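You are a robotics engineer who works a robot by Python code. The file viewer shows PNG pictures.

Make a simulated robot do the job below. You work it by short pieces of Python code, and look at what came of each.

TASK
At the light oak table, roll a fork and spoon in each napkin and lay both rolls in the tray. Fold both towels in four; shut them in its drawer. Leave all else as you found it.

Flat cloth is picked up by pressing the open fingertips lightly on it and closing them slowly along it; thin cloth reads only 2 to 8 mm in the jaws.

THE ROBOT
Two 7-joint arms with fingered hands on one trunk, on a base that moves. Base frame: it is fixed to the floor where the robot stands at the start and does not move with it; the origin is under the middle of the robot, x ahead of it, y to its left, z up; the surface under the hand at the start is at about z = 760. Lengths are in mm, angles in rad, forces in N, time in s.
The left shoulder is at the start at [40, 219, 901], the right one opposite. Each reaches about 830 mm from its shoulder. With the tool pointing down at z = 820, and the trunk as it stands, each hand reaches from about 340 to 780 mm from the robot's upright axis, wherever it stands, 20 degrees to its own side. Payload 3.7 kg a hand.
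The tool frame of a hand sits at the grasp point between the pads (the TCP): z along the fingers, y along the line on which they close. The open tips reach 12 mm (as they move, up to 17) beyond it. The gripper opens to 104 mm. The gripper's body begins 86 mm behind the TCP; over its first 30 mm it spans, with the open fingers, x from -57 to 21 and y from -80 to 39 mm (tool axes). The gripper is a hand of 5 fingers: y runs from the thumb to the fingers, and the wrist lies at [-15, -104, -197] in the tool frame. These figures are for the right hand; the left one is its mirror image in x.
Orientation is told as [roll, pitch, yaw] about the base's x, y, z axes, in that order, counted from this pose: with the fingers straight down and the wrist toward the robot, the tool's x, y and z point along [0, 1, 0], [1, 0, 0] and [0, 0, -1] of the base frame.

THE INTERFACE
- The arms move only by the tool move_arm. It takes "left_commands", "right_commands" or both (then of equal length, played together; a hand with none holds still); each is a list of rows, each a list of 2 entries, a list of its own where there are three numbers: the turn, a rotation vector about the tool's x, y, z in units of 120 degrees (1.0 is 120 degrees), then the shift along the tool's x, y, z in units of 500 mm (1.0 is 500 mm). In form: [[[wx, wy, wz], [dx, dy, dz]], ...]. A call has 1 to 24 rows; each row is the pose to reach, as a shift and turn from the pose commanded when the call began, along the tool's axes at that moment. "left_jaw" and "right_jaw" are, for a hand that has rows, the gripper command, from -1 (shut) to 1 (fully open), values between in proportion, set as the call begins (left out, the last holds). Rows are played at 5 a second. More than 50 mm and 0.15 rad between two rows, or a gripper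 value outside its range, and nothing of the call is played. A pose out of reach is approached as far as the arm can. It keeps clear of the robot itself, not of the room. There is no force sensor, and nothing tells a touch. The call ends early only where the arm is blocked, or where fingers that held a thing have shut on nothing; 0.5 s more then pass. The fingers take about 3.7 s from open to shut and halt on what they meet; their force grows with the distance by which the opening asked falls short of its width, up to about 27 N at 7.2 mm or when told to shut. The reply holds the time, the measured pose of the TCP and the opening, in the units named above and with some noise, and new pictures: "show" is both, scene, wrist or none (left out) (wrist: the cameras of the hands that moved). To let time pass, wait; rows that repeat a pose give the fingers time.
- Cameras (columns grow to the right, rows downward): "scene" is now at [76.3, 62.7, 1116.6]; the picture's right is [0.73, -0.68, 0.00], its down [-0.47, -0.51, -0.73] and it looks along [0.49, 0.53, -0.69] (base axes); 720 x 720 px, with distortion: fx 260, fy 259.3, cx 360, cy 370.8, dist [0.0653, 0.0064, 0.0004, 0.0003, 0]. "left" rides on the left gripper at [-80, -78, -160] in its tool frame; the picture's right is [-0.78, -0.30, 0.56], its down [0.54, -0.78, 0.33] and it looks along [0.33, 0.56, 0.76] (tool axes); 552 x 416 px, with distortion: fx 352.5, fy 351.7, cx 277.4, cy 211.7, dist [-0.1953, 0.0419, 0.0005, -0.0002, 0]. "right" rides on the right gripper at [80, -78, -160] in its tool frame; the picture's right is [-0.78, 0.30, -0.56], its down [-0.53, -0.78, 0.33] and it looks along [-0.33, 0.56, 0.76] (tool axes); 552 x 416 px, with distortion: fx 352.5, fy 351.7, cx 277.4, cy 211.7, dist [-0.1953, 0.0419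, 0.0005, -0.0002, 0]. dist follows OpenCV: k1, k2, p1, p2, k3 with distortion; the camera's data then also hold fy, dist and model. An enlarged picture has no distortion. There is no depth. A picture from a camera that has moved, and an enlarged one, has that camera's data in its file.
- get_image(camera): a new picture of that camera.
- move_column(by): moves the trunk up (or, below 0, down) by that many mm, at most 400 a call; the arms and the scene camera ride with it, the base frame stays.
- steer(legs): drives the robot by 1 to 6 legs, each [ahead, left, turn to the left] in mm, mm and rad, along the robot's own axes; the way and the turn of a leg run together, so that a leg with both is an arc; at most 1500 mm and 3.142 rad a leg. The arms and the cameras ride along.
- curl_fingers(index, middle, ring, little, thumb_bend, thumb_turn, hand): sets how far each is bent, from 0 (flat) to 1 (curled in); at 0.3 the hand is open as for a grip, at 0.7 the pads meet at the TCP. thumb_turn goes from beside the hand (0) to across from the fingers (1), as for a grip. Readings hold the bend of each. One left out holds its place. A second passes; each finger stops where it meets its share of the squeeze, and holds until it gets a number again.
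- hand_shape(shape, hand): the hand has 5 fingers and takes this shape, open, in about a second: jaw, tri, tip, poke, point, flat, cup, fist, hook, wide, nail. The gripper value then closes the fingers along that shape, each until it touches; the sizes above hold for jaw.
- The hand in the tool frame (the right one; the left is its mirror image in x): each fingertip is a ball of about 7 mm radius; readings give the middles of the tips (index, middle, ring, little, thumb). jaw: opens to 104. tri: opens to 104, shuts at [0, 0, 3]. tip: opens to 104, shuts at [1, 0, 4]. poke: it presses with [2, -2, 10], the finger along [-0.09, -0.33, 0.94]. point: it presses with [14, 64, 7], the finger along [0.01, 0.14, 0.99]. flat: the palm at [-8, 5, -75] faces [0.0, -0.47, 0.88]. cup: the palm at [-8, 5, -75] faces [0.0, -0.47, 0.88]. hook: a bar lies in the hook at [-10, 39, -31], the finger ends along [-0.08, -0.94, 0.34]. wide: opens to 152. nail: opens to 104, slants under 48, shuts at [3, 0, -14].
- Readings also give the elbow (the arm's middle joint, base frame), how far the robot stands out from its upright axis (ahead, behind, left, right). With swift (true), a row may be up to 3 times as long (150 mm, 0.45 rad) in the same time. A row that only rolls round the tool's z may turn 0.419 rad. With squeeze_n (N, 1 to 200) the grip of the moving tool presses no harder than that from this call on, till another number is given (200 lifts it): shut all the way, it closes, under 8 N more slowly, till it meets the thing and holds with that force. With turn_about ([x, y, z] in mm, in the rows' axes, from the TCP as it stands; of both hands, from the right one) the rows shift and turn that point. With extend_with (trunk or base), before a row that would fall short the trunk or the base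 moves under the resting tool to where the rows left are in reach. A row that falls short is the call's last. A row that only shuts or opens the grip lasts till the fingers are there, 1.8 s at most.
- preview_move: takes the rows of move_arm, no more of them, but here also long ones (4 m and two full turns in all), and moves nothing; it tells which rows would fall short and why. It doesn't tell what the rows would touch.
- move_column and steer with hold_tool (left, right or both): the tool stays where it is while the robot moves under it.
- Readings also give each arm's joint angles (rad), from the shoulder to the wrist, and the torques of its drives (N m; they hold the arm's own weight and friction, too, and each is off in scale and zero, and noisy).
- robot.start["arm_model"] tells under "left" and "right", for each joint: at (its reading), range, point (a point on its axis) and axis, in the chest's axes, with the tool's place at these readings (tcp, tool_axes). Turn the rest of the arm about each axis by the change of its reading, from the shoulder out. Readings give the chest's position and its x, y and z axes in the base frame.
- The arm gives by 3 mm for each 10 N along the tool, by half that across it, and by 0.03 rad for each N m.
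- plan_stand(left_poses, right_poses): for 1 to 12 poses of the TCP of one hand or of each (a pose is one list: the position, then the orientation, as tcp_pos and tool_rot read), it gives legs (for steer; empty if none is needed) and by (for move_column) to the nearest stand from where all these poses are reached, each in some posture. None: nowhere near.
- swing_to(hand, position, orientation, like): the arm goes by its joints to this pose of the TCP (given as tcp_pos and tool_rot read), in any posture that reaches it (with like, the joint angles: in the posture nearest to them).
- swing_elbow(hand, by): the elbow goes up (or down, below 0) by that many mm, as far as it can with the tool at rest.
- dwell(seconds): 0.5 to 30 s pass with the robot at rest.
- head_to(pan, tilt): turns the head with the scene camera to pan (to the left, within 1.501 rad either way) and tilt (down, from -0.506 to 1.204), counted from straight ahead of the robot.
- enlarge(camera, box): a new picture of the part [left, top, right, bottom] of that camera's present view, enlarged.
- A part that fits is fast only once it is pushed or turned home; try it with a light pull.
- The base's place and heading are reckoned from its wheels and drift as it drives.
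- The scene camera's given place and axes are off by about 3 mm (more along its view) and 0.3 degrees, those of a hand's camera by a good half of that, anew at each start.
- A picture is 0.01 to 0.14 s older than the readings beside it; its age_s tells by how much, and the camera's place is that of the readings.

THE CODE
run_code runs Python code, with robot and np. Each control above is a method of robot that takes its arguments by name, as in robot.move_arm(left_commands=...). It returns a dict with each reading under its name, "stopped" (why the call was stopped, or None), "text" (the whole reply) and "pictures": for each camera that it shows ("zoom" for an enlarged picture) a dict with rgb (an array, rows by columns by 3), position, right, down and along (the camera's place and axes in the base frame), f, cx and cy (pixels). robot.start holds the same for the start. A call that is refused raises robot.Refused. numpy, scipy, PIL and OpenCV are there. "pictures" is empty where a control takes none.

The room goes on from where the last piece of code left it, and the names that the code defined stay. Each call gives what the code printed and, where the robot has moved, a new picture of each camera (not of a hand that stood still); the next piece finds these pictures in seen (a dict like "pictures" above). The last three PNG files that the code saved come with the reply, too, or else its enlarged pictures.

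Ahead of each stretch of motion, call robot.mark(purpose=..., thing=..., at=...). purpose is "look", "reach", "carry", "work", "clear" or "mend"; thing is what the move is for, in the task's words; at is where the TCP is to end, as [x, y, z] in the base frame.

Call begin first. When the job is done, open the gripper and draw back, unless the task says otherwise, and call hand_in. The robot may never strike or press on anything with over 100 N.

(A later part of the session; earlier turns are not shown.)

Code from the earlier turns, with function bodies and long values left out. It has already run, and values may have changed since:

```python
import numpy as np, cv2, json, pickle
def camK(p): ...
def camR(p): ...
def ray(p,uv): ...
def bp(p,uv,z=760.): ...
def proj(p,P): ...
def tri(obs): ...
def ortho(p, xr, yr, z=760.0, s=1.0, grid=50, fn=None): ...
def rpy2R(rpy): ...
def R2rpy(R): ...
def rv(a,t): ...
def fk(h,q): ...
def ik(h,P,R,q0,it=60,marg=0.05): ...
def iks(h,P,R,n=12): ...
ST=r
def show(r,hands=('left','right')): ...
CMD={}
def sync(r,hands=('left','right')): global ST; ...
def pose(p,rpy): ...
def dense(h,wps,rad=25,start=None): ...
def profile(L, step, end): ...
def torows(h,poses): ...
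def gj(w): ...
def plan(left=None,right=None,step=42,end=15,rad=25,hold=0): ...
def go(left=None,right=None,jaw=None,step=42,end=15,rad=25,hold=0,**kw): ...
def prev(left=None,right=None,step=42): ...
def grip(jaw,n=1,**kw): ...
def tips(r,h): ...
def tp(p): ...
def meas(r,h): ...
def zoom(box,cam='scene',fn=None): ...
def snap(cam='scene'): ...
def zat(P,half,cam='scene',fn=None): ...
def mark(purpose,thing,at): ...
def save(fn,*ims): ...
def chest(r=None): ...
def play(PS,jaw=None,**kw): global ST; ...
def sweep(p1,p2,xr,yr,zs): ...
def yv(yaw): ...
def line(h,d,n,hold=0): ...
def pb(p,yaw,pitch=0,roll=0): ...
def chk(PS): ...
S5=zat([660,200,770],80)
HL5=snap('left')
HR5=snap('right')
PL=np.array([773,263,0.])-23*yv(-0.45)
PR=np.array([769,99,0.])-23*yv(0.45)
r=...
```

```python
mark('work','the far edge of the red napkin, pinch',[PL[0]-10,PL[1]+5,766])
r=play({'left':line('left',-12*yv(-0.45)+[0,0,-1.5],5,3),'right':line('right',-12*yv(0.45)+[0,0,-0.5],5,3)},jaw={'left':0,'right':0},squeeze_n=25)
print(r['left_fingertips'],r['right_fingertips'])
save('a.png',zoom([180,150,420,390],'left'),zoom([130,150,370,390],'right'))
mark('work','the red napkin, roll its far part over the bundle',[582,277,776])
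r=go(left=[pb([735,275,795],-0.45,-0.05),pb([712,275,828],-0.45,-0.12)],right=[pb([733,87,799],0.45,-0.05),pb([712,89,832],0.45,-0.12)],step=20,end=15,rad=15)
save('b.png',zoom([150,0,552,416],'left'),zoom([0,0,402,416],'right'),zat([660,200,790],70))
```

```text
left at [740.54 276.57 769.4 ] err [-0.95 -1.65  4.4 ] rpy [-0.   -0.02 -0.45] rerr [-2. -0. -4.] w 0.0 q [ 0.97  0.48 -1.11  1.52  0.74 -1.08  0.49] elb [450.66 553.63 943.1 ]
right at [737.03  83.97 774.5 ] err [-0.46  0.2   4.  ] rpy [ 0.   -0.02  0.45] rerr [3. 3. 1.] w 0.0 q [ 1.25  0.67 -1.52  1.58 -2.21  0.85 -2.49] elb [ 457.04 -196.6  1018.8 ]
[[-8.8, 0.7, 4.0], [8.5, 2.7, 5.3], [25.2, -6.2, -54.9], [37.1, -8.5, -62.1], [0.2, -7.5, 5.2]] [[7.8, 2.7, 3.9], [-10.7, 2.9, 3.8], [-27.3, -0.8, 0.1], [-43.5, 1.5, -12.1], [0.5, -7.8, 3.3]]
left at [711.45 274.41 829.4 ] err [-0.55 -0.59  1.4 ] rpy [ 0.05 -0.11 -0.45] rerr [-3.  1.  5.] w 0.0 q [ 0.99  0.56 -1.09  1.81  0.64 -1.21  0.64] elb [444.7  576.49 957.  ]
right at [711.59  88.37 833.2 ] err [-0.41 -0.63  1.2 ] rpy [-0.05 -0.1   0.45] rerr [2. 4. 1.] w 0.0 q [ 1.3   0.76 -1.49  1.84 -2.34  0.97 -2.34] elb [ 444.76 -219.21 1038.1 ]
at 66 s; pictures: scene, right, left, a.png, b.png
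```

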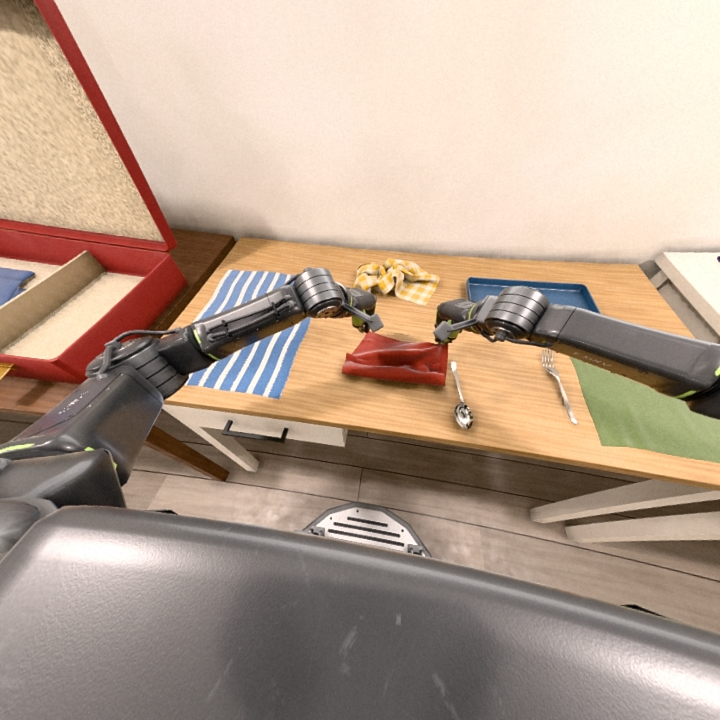

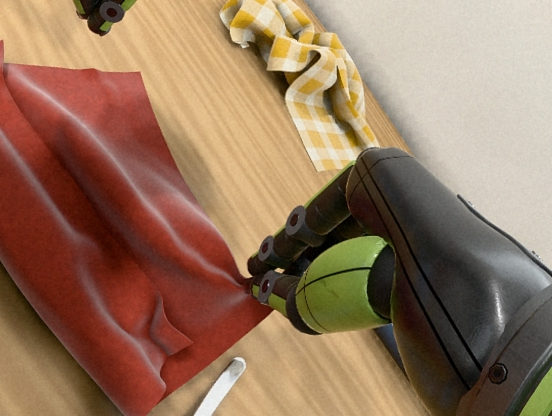

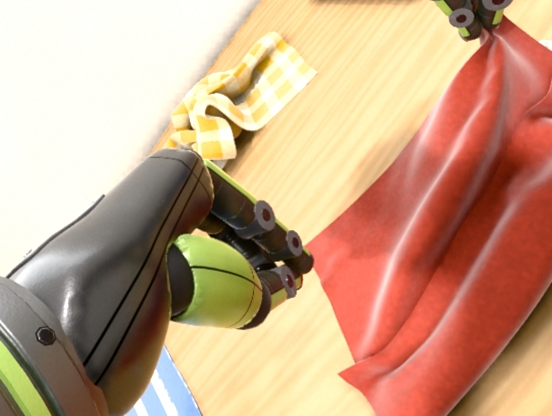

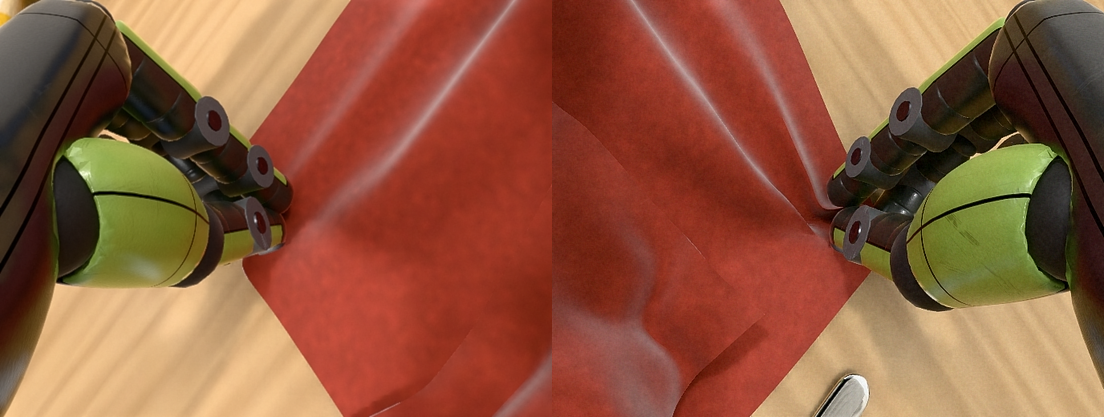

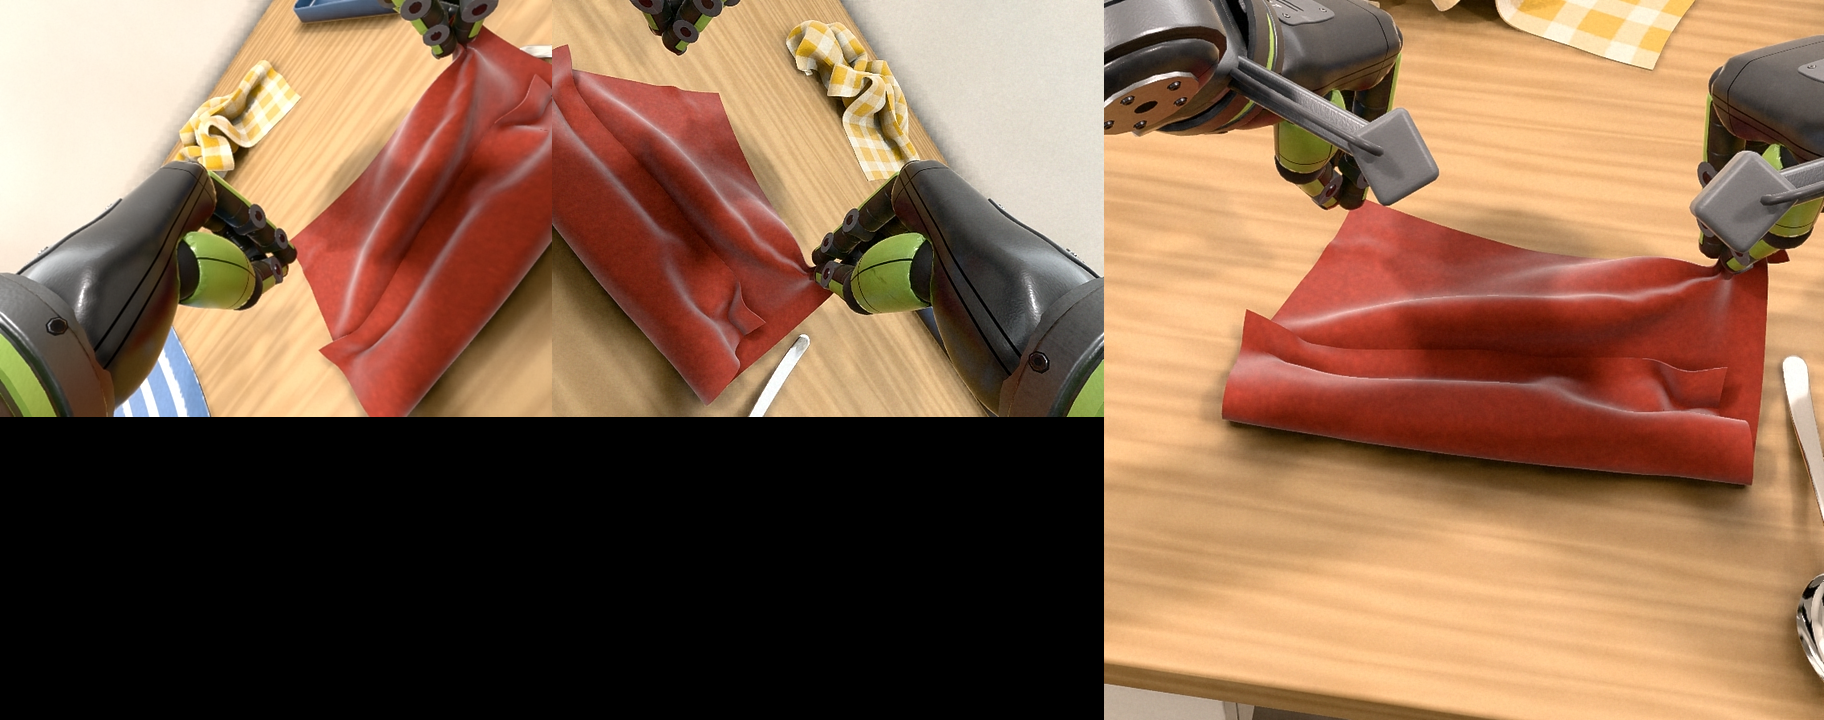

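```python
HL5=snap('left');HR5=snap('right');S5=zat([700,250,770],70)
save('a.png',ortho(HL5,(600,820),(130,350),758.5,2.5,20),ortho(HR5,(600,820),(130,350),762,2.5,20),ortho(S5,(600,820),(130,350),766,2.5,20))
```

```text
at 66 s; pictures: a.png
```

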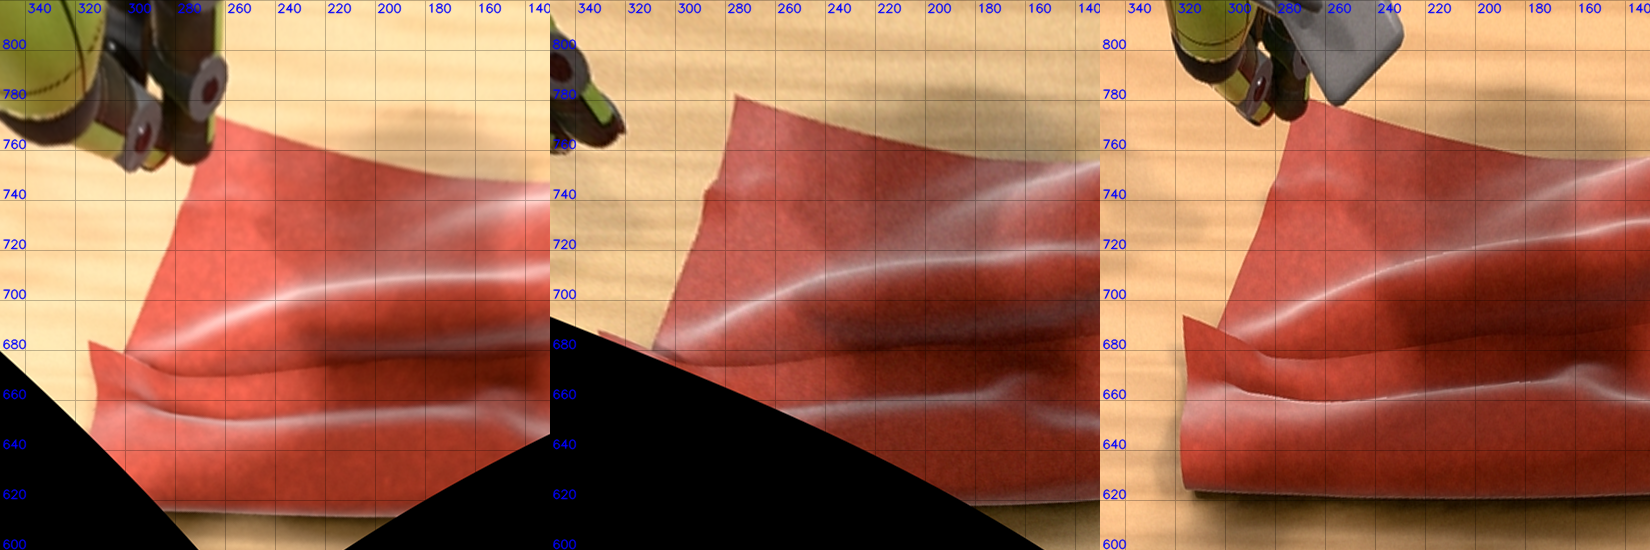

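```python
yl=-0.55
PL=np.array([765,238,0.])-28*yv(yl)
mark('mend','the far edge of the red napkin, pinch again',[PL[0],PL[1],766])
r=robot.hand_shape(shape='jaw',hand='left')
PS=plan(left=[pose([PL[0],PL[1],805],[0,-0.03,yl]),pose([PL[0],PL[1],765.5],[0,-0.03,yl])],step=9,end=4,rad=10)
print(len(PS['left']))
if chk(PS):
    r=play(PS,jaw={'left':42})
    print(tips(r,'left')[[0,1,2,4]])
    save('a.png',zoom([180,150,420,390],'left'),zoom([0,0,300,225],'right'))
```

```text
11
left at [740.4  251.24 768.7 ] err [-0.73 -1.4   3.2 ] rpy [-0.   -0.03 -0.55] rerr [-2.  0. -2.] w 43.1 q [ 0.98  0.44 -1.12  1.49  0.78 -1.04  0.4 ] elb [456.9  540.53 943.9 ]
[[760.84 231.6  765.67]
 [770.11 245.26 764.96]
 [779.29 259.47 769.14]
 [716.58 267.31 765.41]]
at 69 s; pictures: scene, left, a.png
```

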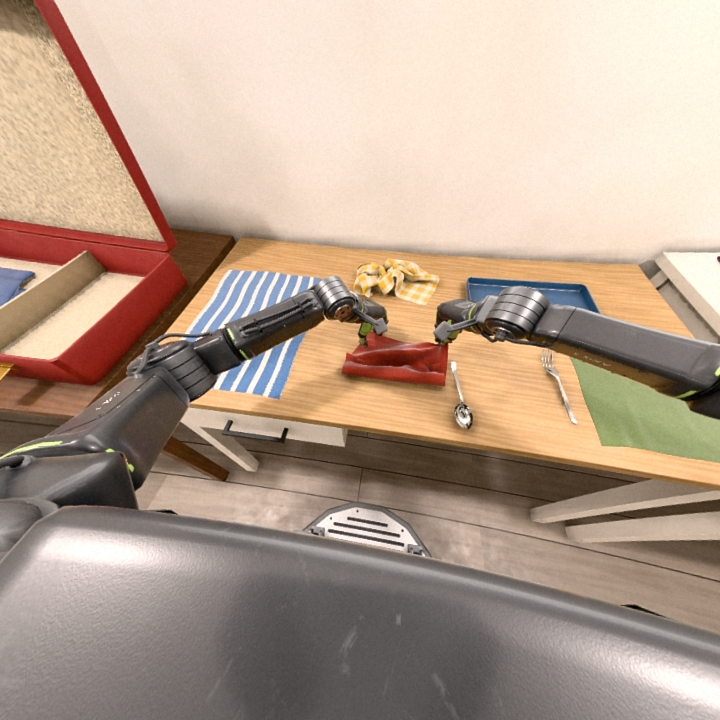

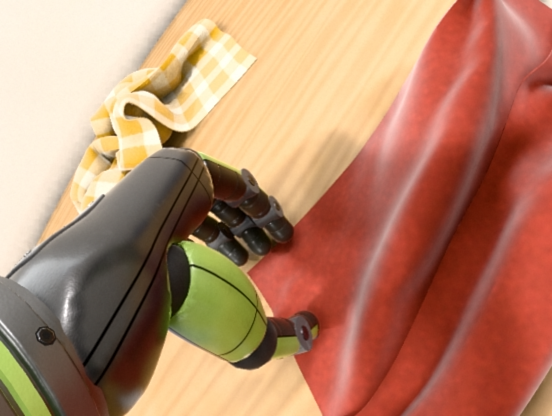

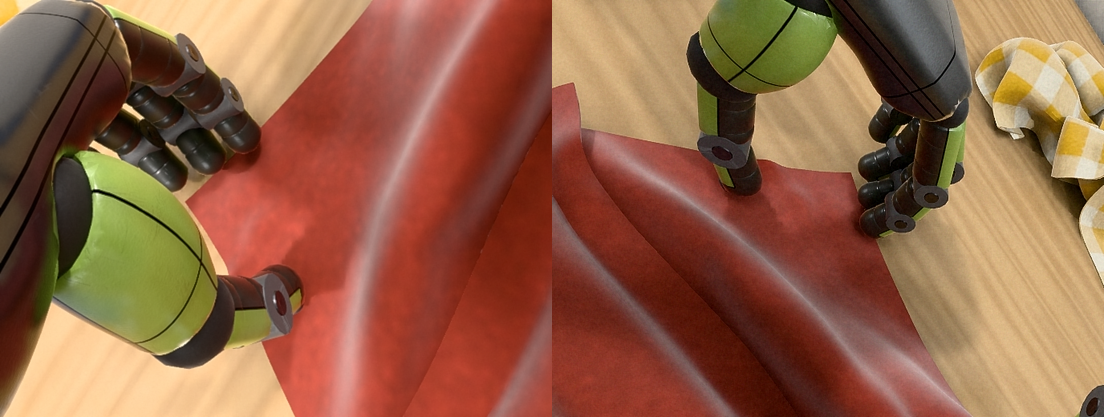

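```python
r=play({'left':line('left',-4*yv(yl),4,0)},jaw={'left':18})
a1=zoom([40,60,240,210],'right');print(r['left_fingertips'])
r=grip({'left':0})
print(r['left_fingertips'])
save('a.png',a1,zoom([40,60,240,210],'right'),zoom([180,150,420,390],'left'))
```

```text
left at [737.1  252.92 768.6 ] err [-0.61 -1.81  3.1 ] rpy [-0.   -0.03 -0.55] rerr [-2.  0. -4.] w 17.4 q [ 0.97  0.45 -1.12  1.51  0.78 -1.04  0.41] elb [455.55 543.85 943.  ]
[[-6.4, 16.7, 3.4], [11.0, 16.2, 4.5], [27.1, 16.7, -0.3], [43.0, 18.8, -12.5], [0.0, -15.8, 2.9]]
left at [737.27 253.4  768.4 ] err [-0.45 -1.33  2.9 ] rpy [-0.   -0.03 -0.55] rerr [-1. -1. -2.] w 0.0 q [ 0.97  0.45 -1.12  1.51  0.77 -1.04  0.41] elb [455.55 543.85 943.  ]
[[-6.9, 2.9, 3.4], [9.8, 0.4, 4.2], [27.3, -0.1, 1.4], [42.3, 1.8, -13.2], [0.5, -2.2, 4.5]]
at 73 s; pictures: scene, left, a.png
```

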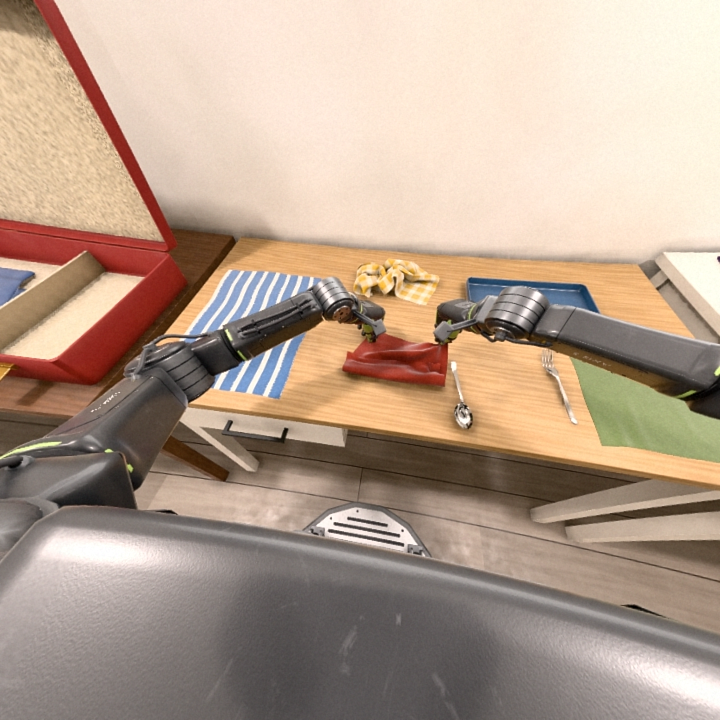

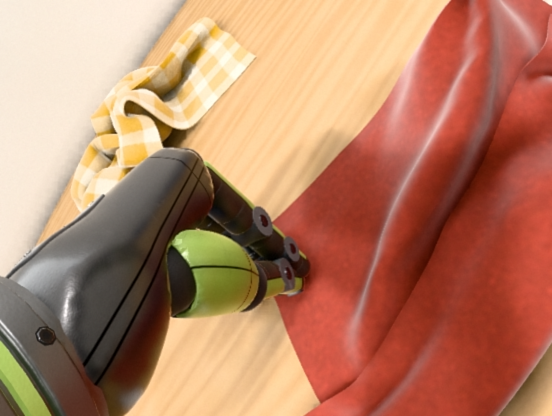

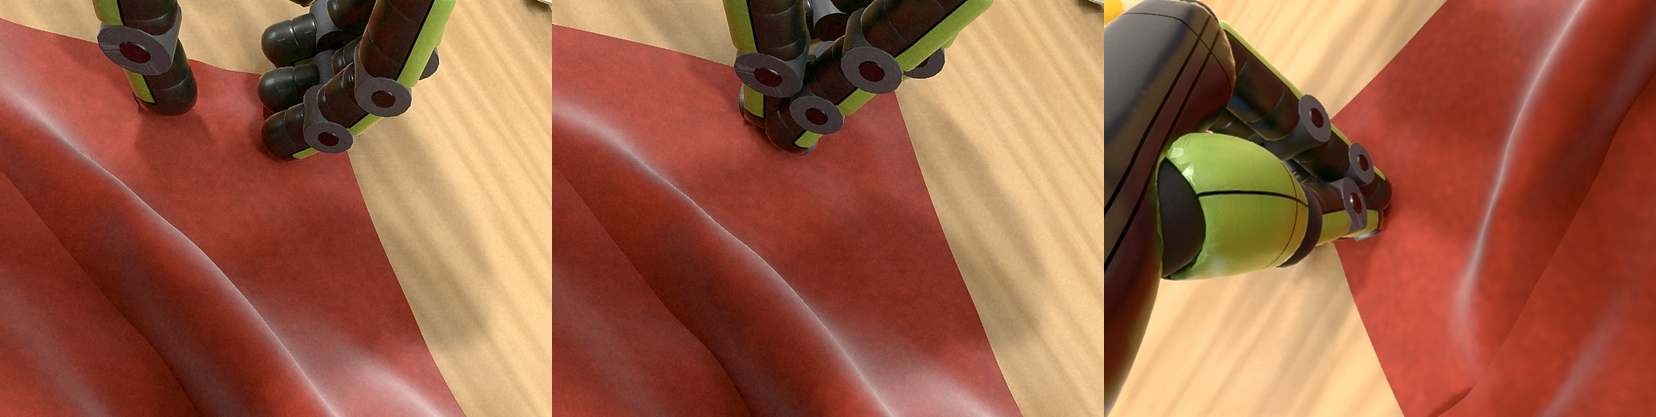

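```python
HL5=snap('left')
print(bp(HL5,[(275,218),(330,180),(380,120),(277,305),(300,365)],758.5))
r=go(left=[pose([741,247,775],[0,0.005,yl])],jaw={'left':44},step=6,end=4,hold=5)
HL5=snap('left');HR5=snap('right')
print(tips(r,'left')[[0,1,2,4]])
save('a.png',ortho(HL5,(660,820),(170,330),758.5,3,20),ortho(HR5,(660,820),(170,330),762,3,20))
```

```text
[[774.94 228.61 758.5 ]
 [752.66 191.81 758.5 ]
 [743.05 145.28 758.5 ]
 [738.83 271.25 758.5 ]
 [706.14 288.55 758.5 ]]
left at [740.37 245.99 776.3 ] err [-0.63 -1.01  1.3 ] rpy [ 0.    0.   -0.55] rerr [ 0. -4. -2.] w 43.4 q [ 1.02  0.41 -1.15  1.47  0.81 -1.08  0.41] elb [465.13 534.42 952.9 ]
[[761.5  225.59 771.83]
 [770.93 239.75 772.66]
 [779.78 252.96 775.79]
 [714.67 262.06 774.06]]
at 75 s; pictures: scene, left, a.png
```

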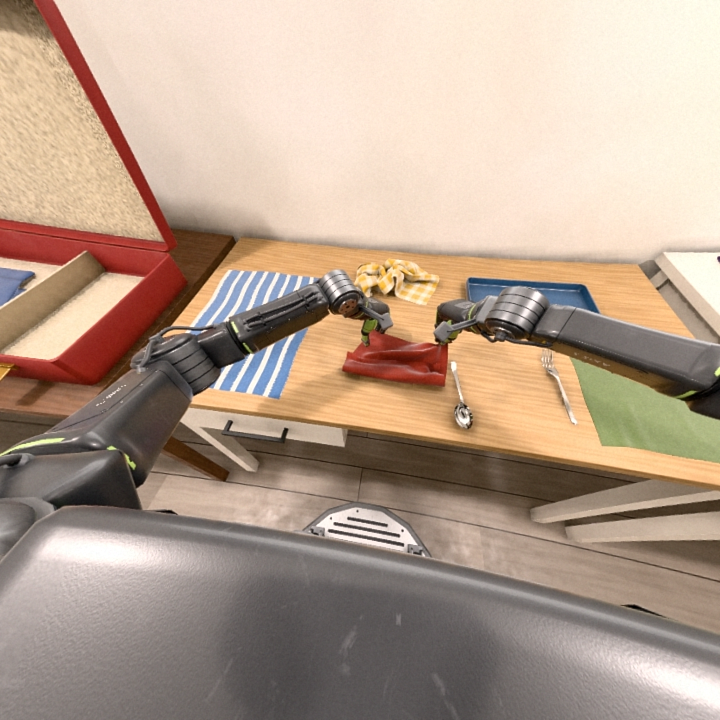

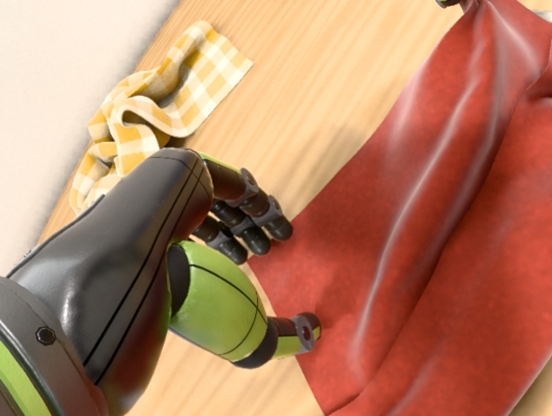

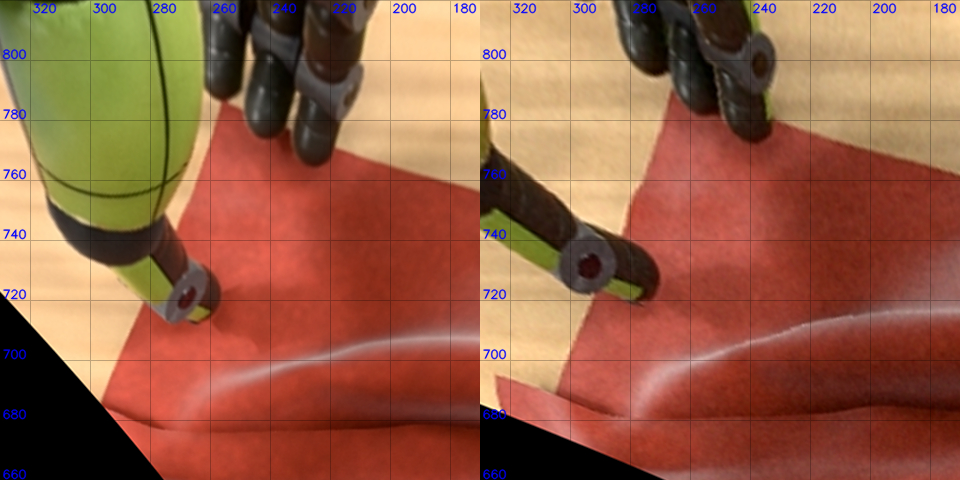

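```python
r=go(left=[pose([743,248,763.5],[0,0.0,yl])],step=8,end=4)
print(tips(r,'left')[[0,1,2,4]],r['left_joint torques'])
r=play({'left':line('left',-9*yv(yl),4,0)},jaw={'left':20})
a1=zoom([40,60,240,210],'right');print(r['left_fingertips'],r['left_joint torques'])
save('a.png',a1,zoom([180,150,420,390],'left'))
```

```text
left at [742.02 246.97 767.8 ] err [-0.98 -1.03  4.3 ] rpy [ 0.    0.   -0.55] rerr [ 3.  1. -2.] w 44.0 q [ 1.01  0.41 -1.15  1.45  0.8  -1.06  0.4 ] elb [463.72 532.3  949.9 ]
[[763.15 226.57 763.33]
 [772.58 240.73 764.16]
 [781.43 253.94 767.29]
 [714.68 263.23 765.76]] [9.93, 0.91, 3.87, 3.1, -0.07, 0.08, 0.01]
left at [735.04 251.19 766.6 ] err [-0.28 -1.52  3.1 ] rpy [ 0.   -0.   -0.55] rerr [-1. -4. -1.] w 13.2 q [ 0.99  0.44 -1.15  1.49  0.79 -1.06  0.42] elb [458.79 540.37 947.1 ]
[[-6.6, 11.4, 3.3], [11.5, 10.7, 1.8], [27.2, 11.7, -0.5], [42.6, 13.2, -11.8], [-1.4, -1.7, -1.3]] [8.74, 2.5, 3.38, 3.07, -0.02, -0.22, -0.02]
at 77 s; pictures: scene, left, a.png
```

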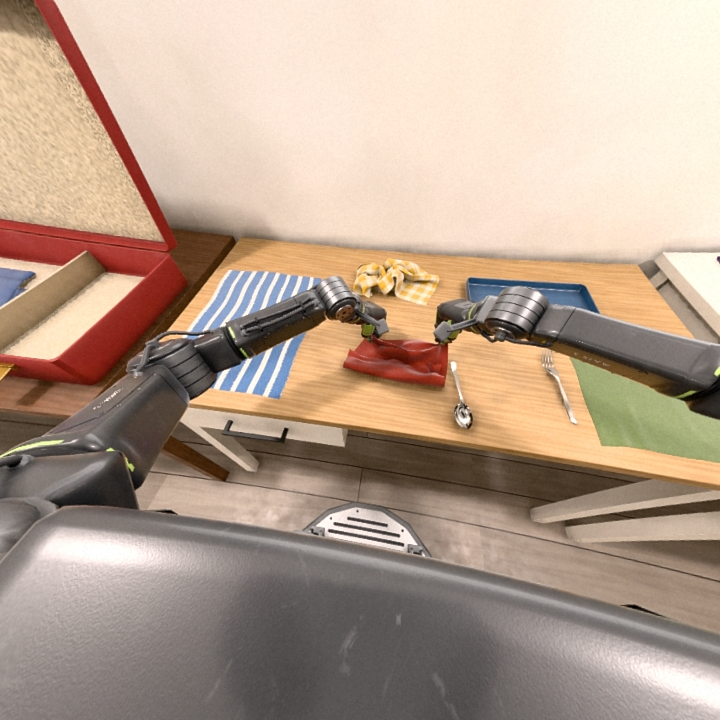

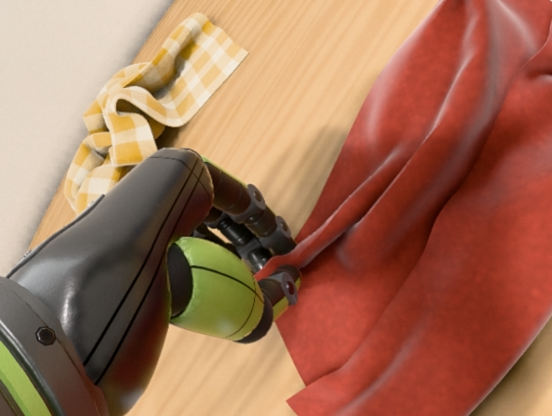

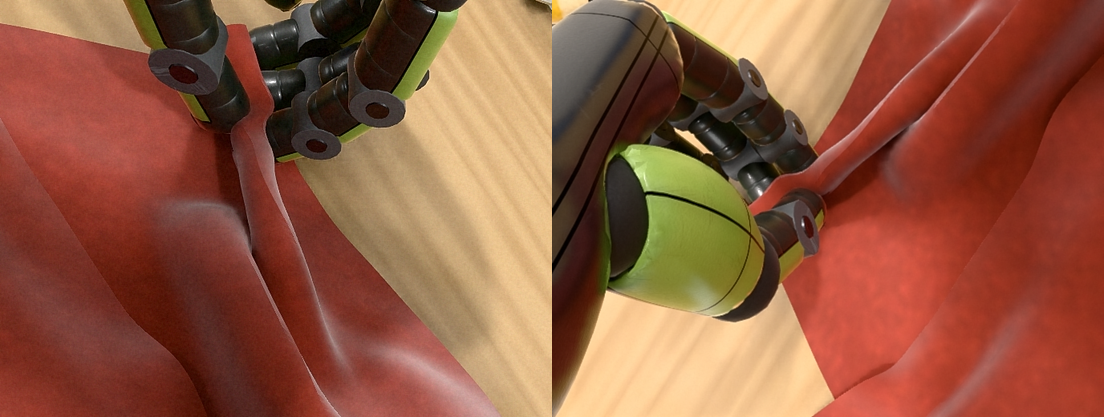

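```python
r=grip({'left':0});print(r['left_fingertips'])
mark('work','the red napkin, roll its far part over the bundle',[600,286,790])
r=go(left=[pb([725,262,795],-0.5,-0.05),pb([695,280,822],-0.45,-0.15),pb([660,285,835],-0.45,-0.3)],right=[pb([690,90,842],0.45,-0.2),pb([660,91,848],0.45,-0.3)],step=20,end=12,rad=15)
save('b.png',zoom([150,0,552,416],'left'),zoom([0,0,402,416],'right'),zat([660,200,790],70))
```

```text
left at [734.31 250.99 768.4 ] err [-1.02 -1.72  4.9 ] rpy [ 0.    0.   -0.55] rerr [ 2. -1. -2.] w 0.0 q [ 1.    0.44 -1.15  1.49  0.79 -1.07  0.42] elb [459.87 540.11 948.1 ]
[[-5.7, 3.9, 5.7], [12.8, 1.6, 4.7], [26.6, -0.5, -0.5], [42.6, 2.1, -11.7], [1.3, -6.9, 4.1]]
left at [657.91 281.45 837.2 ] err [-2.09 -3.55  2.2 ] rpy [ 0.13 -0.27 -0.47] rerr [-8. -1. -4.] w 0.0 q [ 0.87  0.68 -1.12  2.12  0.36 -1.23  0.8 ] elb [408.87 608.9  941.  ]
right at [657.86  93.31 850.3 ] err [-2.14  2.31  2.3 ] rpy [-0.13 -0.27  0.47] rerr [7. 1. 3.] w 0.0 q [ 1.21  0.86 -1.48  2.16 -2.7   1.08 -2.11] elb [ 418.19 -243.64 1025.  ]
at 82 s; pictures: scene, right, left, b.png
```

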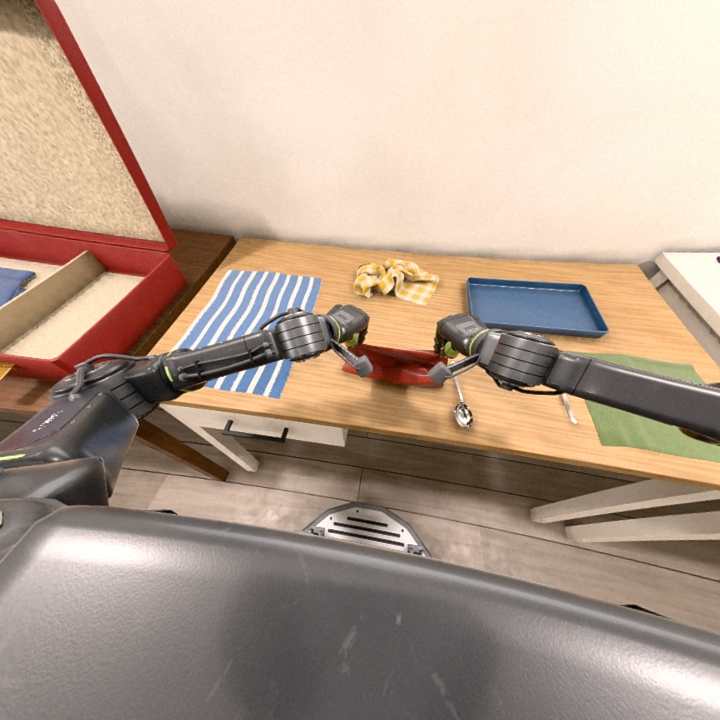

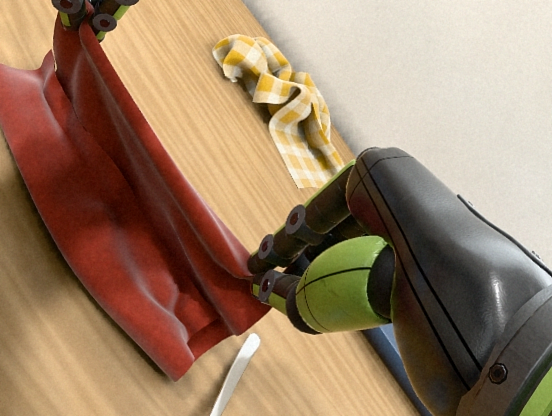

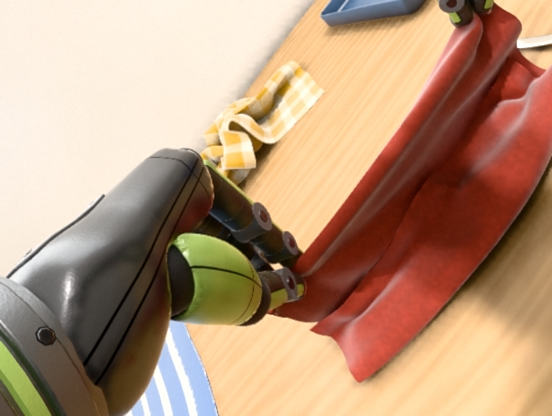

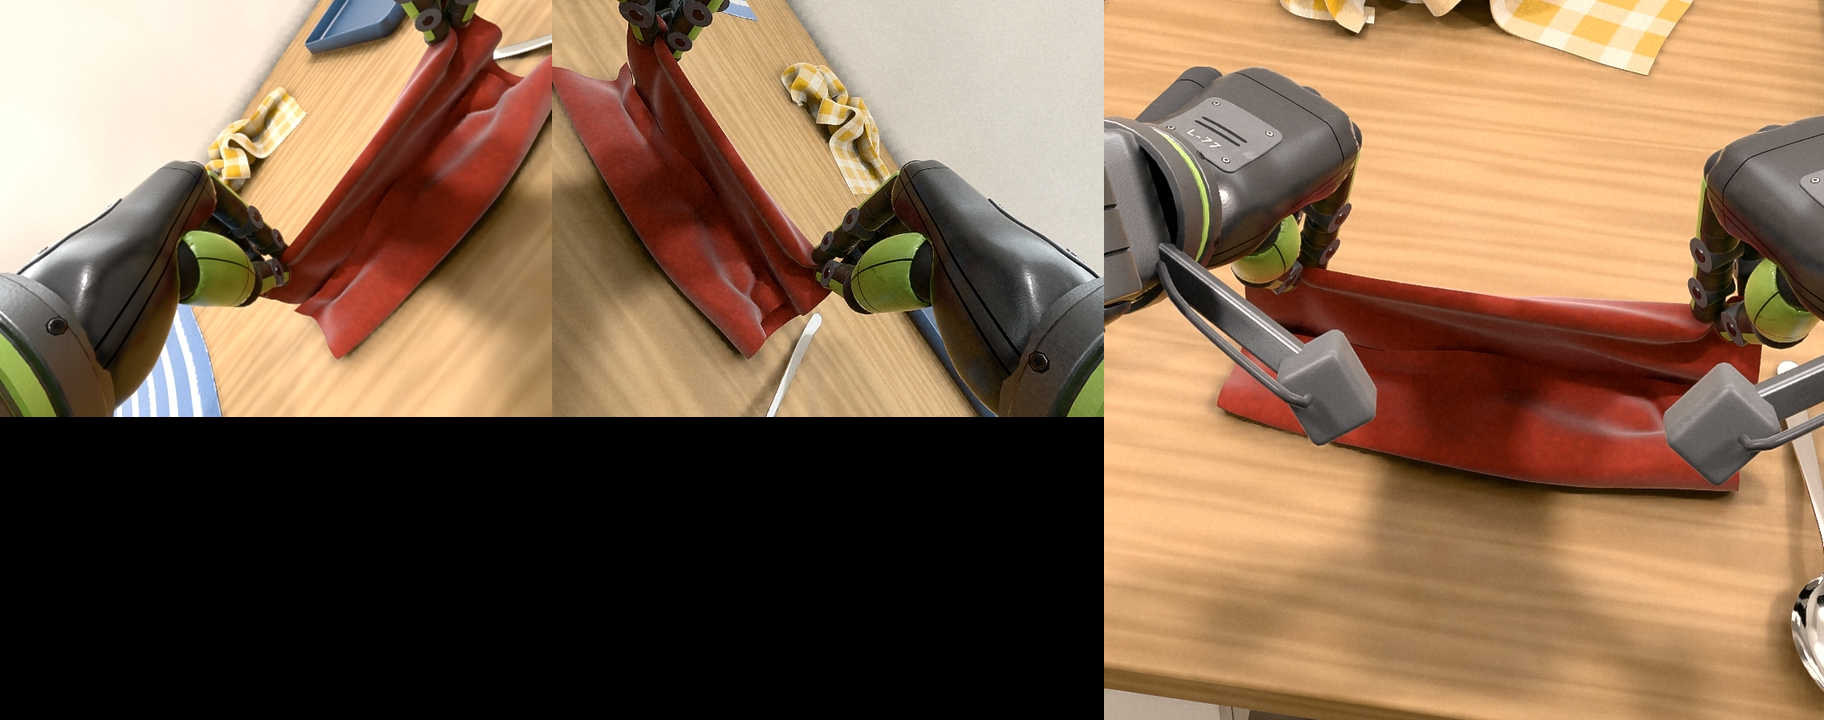

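```python
PS=plan(left=[pb([625,280,826],-0.45,-0.42),pb([590,279,797],-0.45,-0.55)],right=[pb([622,96,838],0.45,-0.42),pb([585,96,804],0.45,-0.55)],step=20,end=12,rad=15)
if chk(PS):
    r=play(PS)
    save('b.png',zoom([150,0,552,416],'left'),zoom([0,0,402,416],'right'),zat([620,200,790],70))
```

```text
right hand would fall short: row 2, 3, 4, 5, 6 (row 2: joint 5 at its end (1 is at the shoulder); short by 6.0 mm and 0.017 rad; another posture of the arm reaches the last pose; with extend_with the robot looks for a place from which the rows are in reach)
left fingertips at the last pose, as now bent (base frame): [[550.0, 349.0, 795.0], [552.0, 369.0, 798.0], [550.0, 383.0, 804.0], [550.0, 396.0, 819.0], [542.0, 359.0, 792.0]]
right fingertips at the last pose, as now bent (base frame): [[567.0, 184.0, 801.0], [574.0, 165.0, 806.0], [578.0, 152.0, 811.0], [582.0, 140.0, 826.0], [563.0, 173.0, 799.0]]
at 82 s; pictures: scene
```

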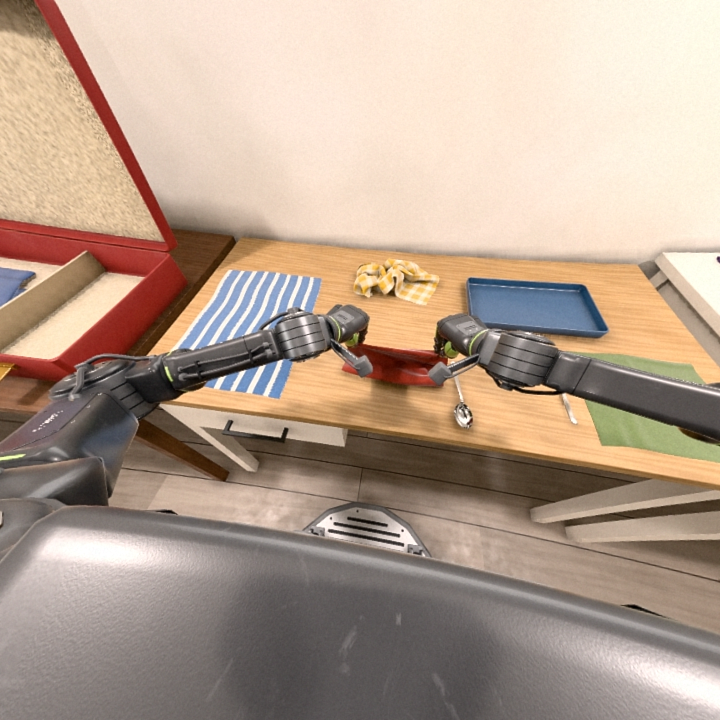

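```python
for yr,pr in [(0.45,-0.3),(0.45,-0.2),(0.6,-0.4),(0.7,-0.5),(0.6,-0.3),(0.7,-0.4)]:
    PS=plan(right=[pb([622,96,838],(0.45+yr)/2,(pr-0.3)/2),pb([585,96,804],yr,pr),pb([560,96,790],yr,pr)],step=20,end=12,rad=15)
    t=robot.preview_move(right_commands=torows('right',PS['right']))['text'];print(yr,pr,t.split('\n')[0][:150])
```

```text
0.45 -0.3 right hand would fall short: row 4, 5, 6, 7 (row 4: joint 5 at its end (1 is at the shoulder); short by 6.0 mm and 0.0 rad; another posture of the arm
0.45 -0.2 right hand would fall short: row 7 (row 7: joint 5 at its end (1 is at the shoulder); short by 8.0 mm and 0.0 rad; another posture of the arm reaches 
0.6 -0.4 right hand would fall short: row 4, 5, 6, 7 (row 4: joint 5 at its end (1 is at the shoulder); short by 17.0 mm and 0.035 rad; another posture of the 
0.7 -0.5 right hand would fall short: row 5, 6, 7, 8 (row 5: joint 5, 7 at its end (1 is at the shoulder); short by 19.0 mm and 0.052 rad; another posture of t
0.6 -0.3 right hand would fall short: row 7 (row 7: joint 5, 7 at its end (1 is at the shoulder); short by 12.0 mm and 0.0 rad; another posture of the arm reac
0.7 -0.4 right hand would fall short: row 6, 7 (row 6: joint 5, 7 at its end (1 is at the shoulder); short by 9.0 mm and 0.0 rad; another posture of the arm re
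at 82 s; pictures: scene
```

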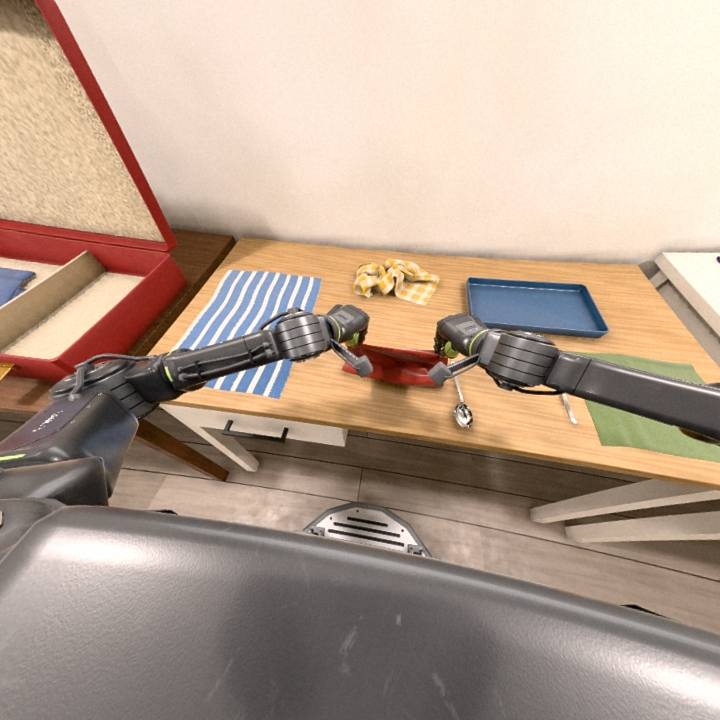

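```python
def ikT(h,ps,q0,marg=0.04):
    c,Rc=chest();return ik(h,Rc.T@(ps[0]-c),Rc.T@ps[1],q0,marg=marg)
def elb(h,q):
    c,Rc=chest();return c+Rc@fk(h,q)[2][3]
q0=np.array(ST['right_joint angles'])
for tgt in [pb([585,96,804],0.45,-0.55),pb([565,96,790],0.45,-0.45)]:
    q,ok=ikT('right',tgt,q0);print(ok,q,elb('right',q))
    for i in range(6):
        q,ok=ikT('right',tgt,q0+np.array([0.15,0.08,0.1,0,0.1,0,0])*i);print('  ',ok,q,elb('right',q))
```

```text
False [-0.07  0.64 -0.34  2.34 -2.82  0.89 -2.96] [ 212.3  -201.86  841.22]
   False [-0.07  0.64 -0.34  2.34 -2.82  0.89 -2.96] [ 212.3  -201.86  841.22]
   False [-0.17  0.35 -0.18  2.36 -2.82  1.01 -2.96] [ 180.26 -123.56  802.26]
   False [-0.17  0.35 -0.18  2.36 -2.82  1.01 -2.96] [ 180.26 -123.56  802.26]
   False [-0.17  0.35 -0.18  2.36 -2.82  1.01 -2.96] [ 180.26 -123.56  802.26]
   False [-0.07  0.64 -0.34  2.34 -2.82  0.89 -2.96] [ 212.3  -201.86  841.22]
   False [-0.17  0.35 -0.18  2.36 -2.82  1.01 -2.96] [ 180.26 -123.56  802.26]
False [-0.1   0.61 -0.34  2.37 -2.82  0.99 -2.96] [ 203.81 -194.07  835.95]
   False [-0.1   0.61 -0.34  2.37 -2.82  0.99 -2.96] [ 203.81 -194.07  835.95]
   False [-0.2   0.32 -0.18  2.38 -2.82  1.1  -2.96] [ 170.44 -115.3   800.61]
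   False [-0.2   0.32 -0.18  2.38 -2.82  1.1  -2.96] [ 170.44 -115.3   800.61]
   False [-0.2   0.32 -0.18  2.38 -2.82  1.1  -2.96] [ 170.44 -115.3   800.61]
   False [-0.2   0.32 -0.18  2.38 -2.82  1.1  -2.96] [ 170.44 -115.3   800.61]
   False [-0.1   0.61 -0.34  2.37 -2.82  0.99 -2.96] [ 203.81 -194.07  835.95]
at 82 s; pictures: none, as the robot has not moved
```

```python
PS=plan(left=[pb([625,280,826],-0.45,-0.42),pb([590,279,797],-0.45,-0.55)],right=[pb([622,96,838],0.45,-0.25),pb([585,96,804],0.45,-0.2)],step=20,end=12,rad=15)
if chk(PS):
    r=play(PS)
    save('b.png',zoom([150,0,552,416],'left'),zoom([0,0,402,416],'right'),zat([620,200,790],70))
```

```text
left at [588.73 277.86 797.9 ] err [-1.27 -1.14  0.9 ] rpy [ 0.26 -0.49 -0.52] rerr [-1.  2. -5.] w 0.0 q [ 0.55  0.74 -1.25  2.31 -0.3  -1.2   0.97] elb [342.05 621.35 893.1 ]
right at [584.47  95.68 804.8 ] err [-0.53 -0.32  0.8 ] rpy [-0.09 -0.18  0.46] rerr [-2. -2.  2.] w 0.0 q [ 1.11  0.89 -1.56  2.32 -2.8   1.18 -2.  ] elb [ 402.22 -249.47 1006.  ]
at 84 s; pictures: scene, right, left, b.png
```

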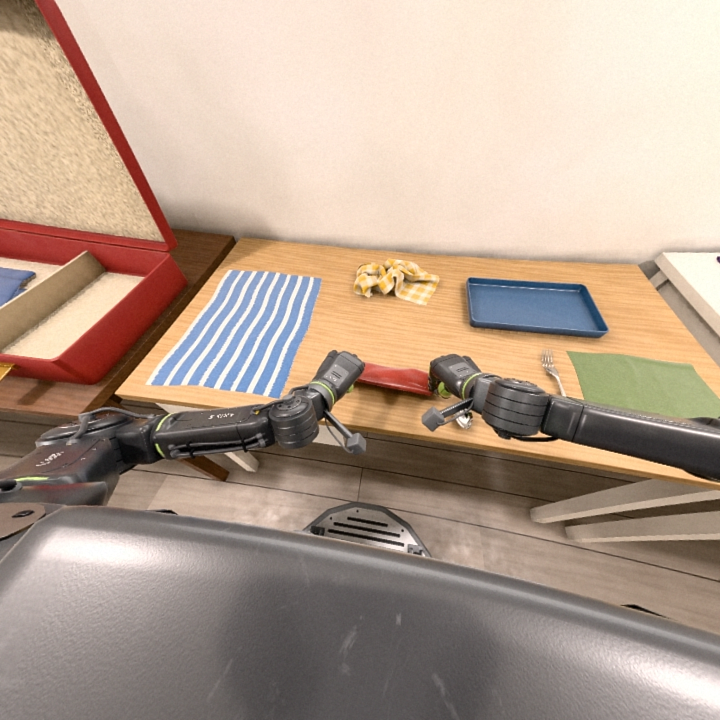

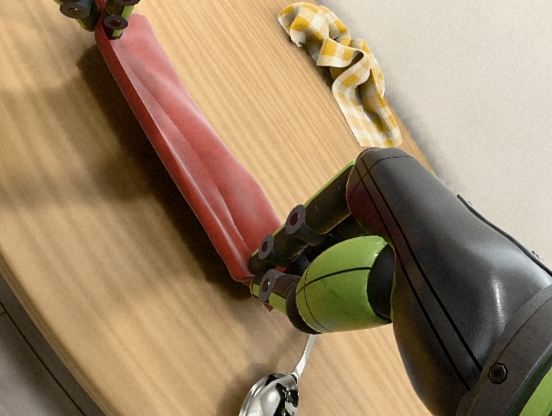

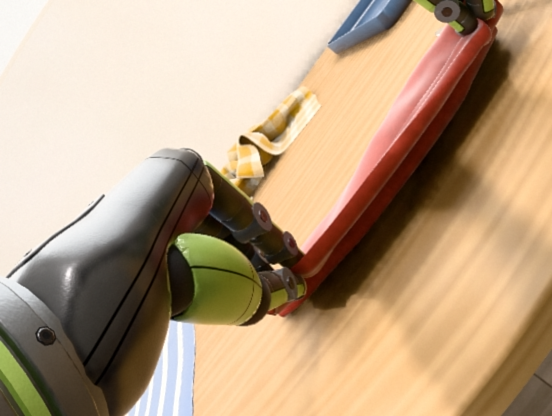

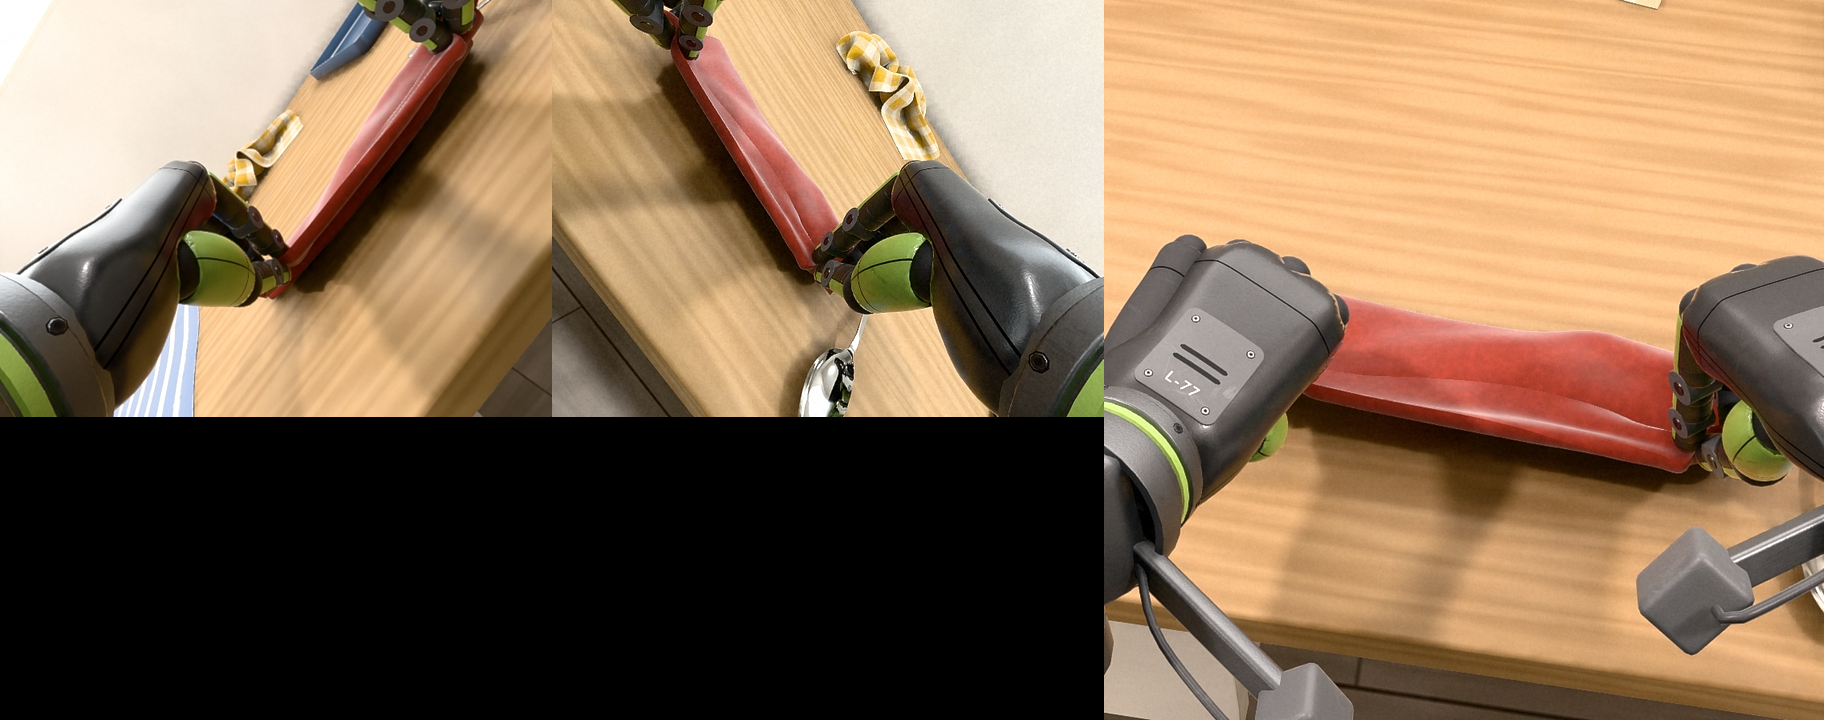

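```python
PS=plan(left=[pb([580,279,783],-0.45,-0.5)],right=[pb([577,96,788],0.45,-0.12)],step=10,end=6)
if chk(PS):
    r=play(PS)
    r=play({'left':line('left',[-8,0,0],4,1),'right':line('right',[-8,0,0],4,1)},jaw={'left':30,'right':30})
    print(tips(r,'left')[[0,1,2,4]],tips(r,'right')[[0,1,2,4]])
    save('b.png',zoom([150,0,552,416],'left'),zoom([0,0,402,416],'right'),zat([620,200,790],70))
```

```text
left at [578.78 278.16 784.  ] err [-1.22 -0.84  1.  ] rpy [ 0.23 -0.45 -0.5 ] rerr [-3.  0. -3.] w 0.0 q [ 0.55  0.74 -1.27  2.31 -0.28 -1.2   0.99] elb [339.02 622.79 893.2 ]
right at [575.97  95.56 789.2 ] err [-1.03 -0.44  1.2 ] rpy [-0.05 -0.11  0.45] rerr [5. 1. 1.] w 0.0 q [ 1.11  0.89 -1.56  2.29 -2.72  1.15 -2.01] elb [ 402.21 -249.57 1005.  ]
left at [571.14 277.72 784.4 ] err [-0.86 -1.28  1.4 ] rpy [ 0.23 -0.45 -0.5 ] rerr [-3.  0. -3.] w 30.8 q [ 0.53  0.74 -1.28  2.33 -0.3  -1.22  0.99] elb [336.25 623.18 890.9 ]
right at [567.88  95.49 789.2 ] err [-1.12 -0.51  1.2 ] rpy [-0.05 -0.11  0.45] rerr [5. 1. 1.] w 30.5 q [ 1.1   0.9  -1.57  2.31 -2.73  1.16 -2.  ] elb [ 399.81 -250.14 1002.9 ]
[[588.32 262.76 789.53]
 [594.11 277.88 793.76]
 [599.18 292.78 799.3 ]
 [554.46 288.36 771.47]] [[585.44 110.71 787.24]
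 [592.76  95.09 788.64]
 [599.5   81.11 792.89]
 [547.91  85.41 784.05]]
at 87 s; pictures: scene, right, left, b.png
```

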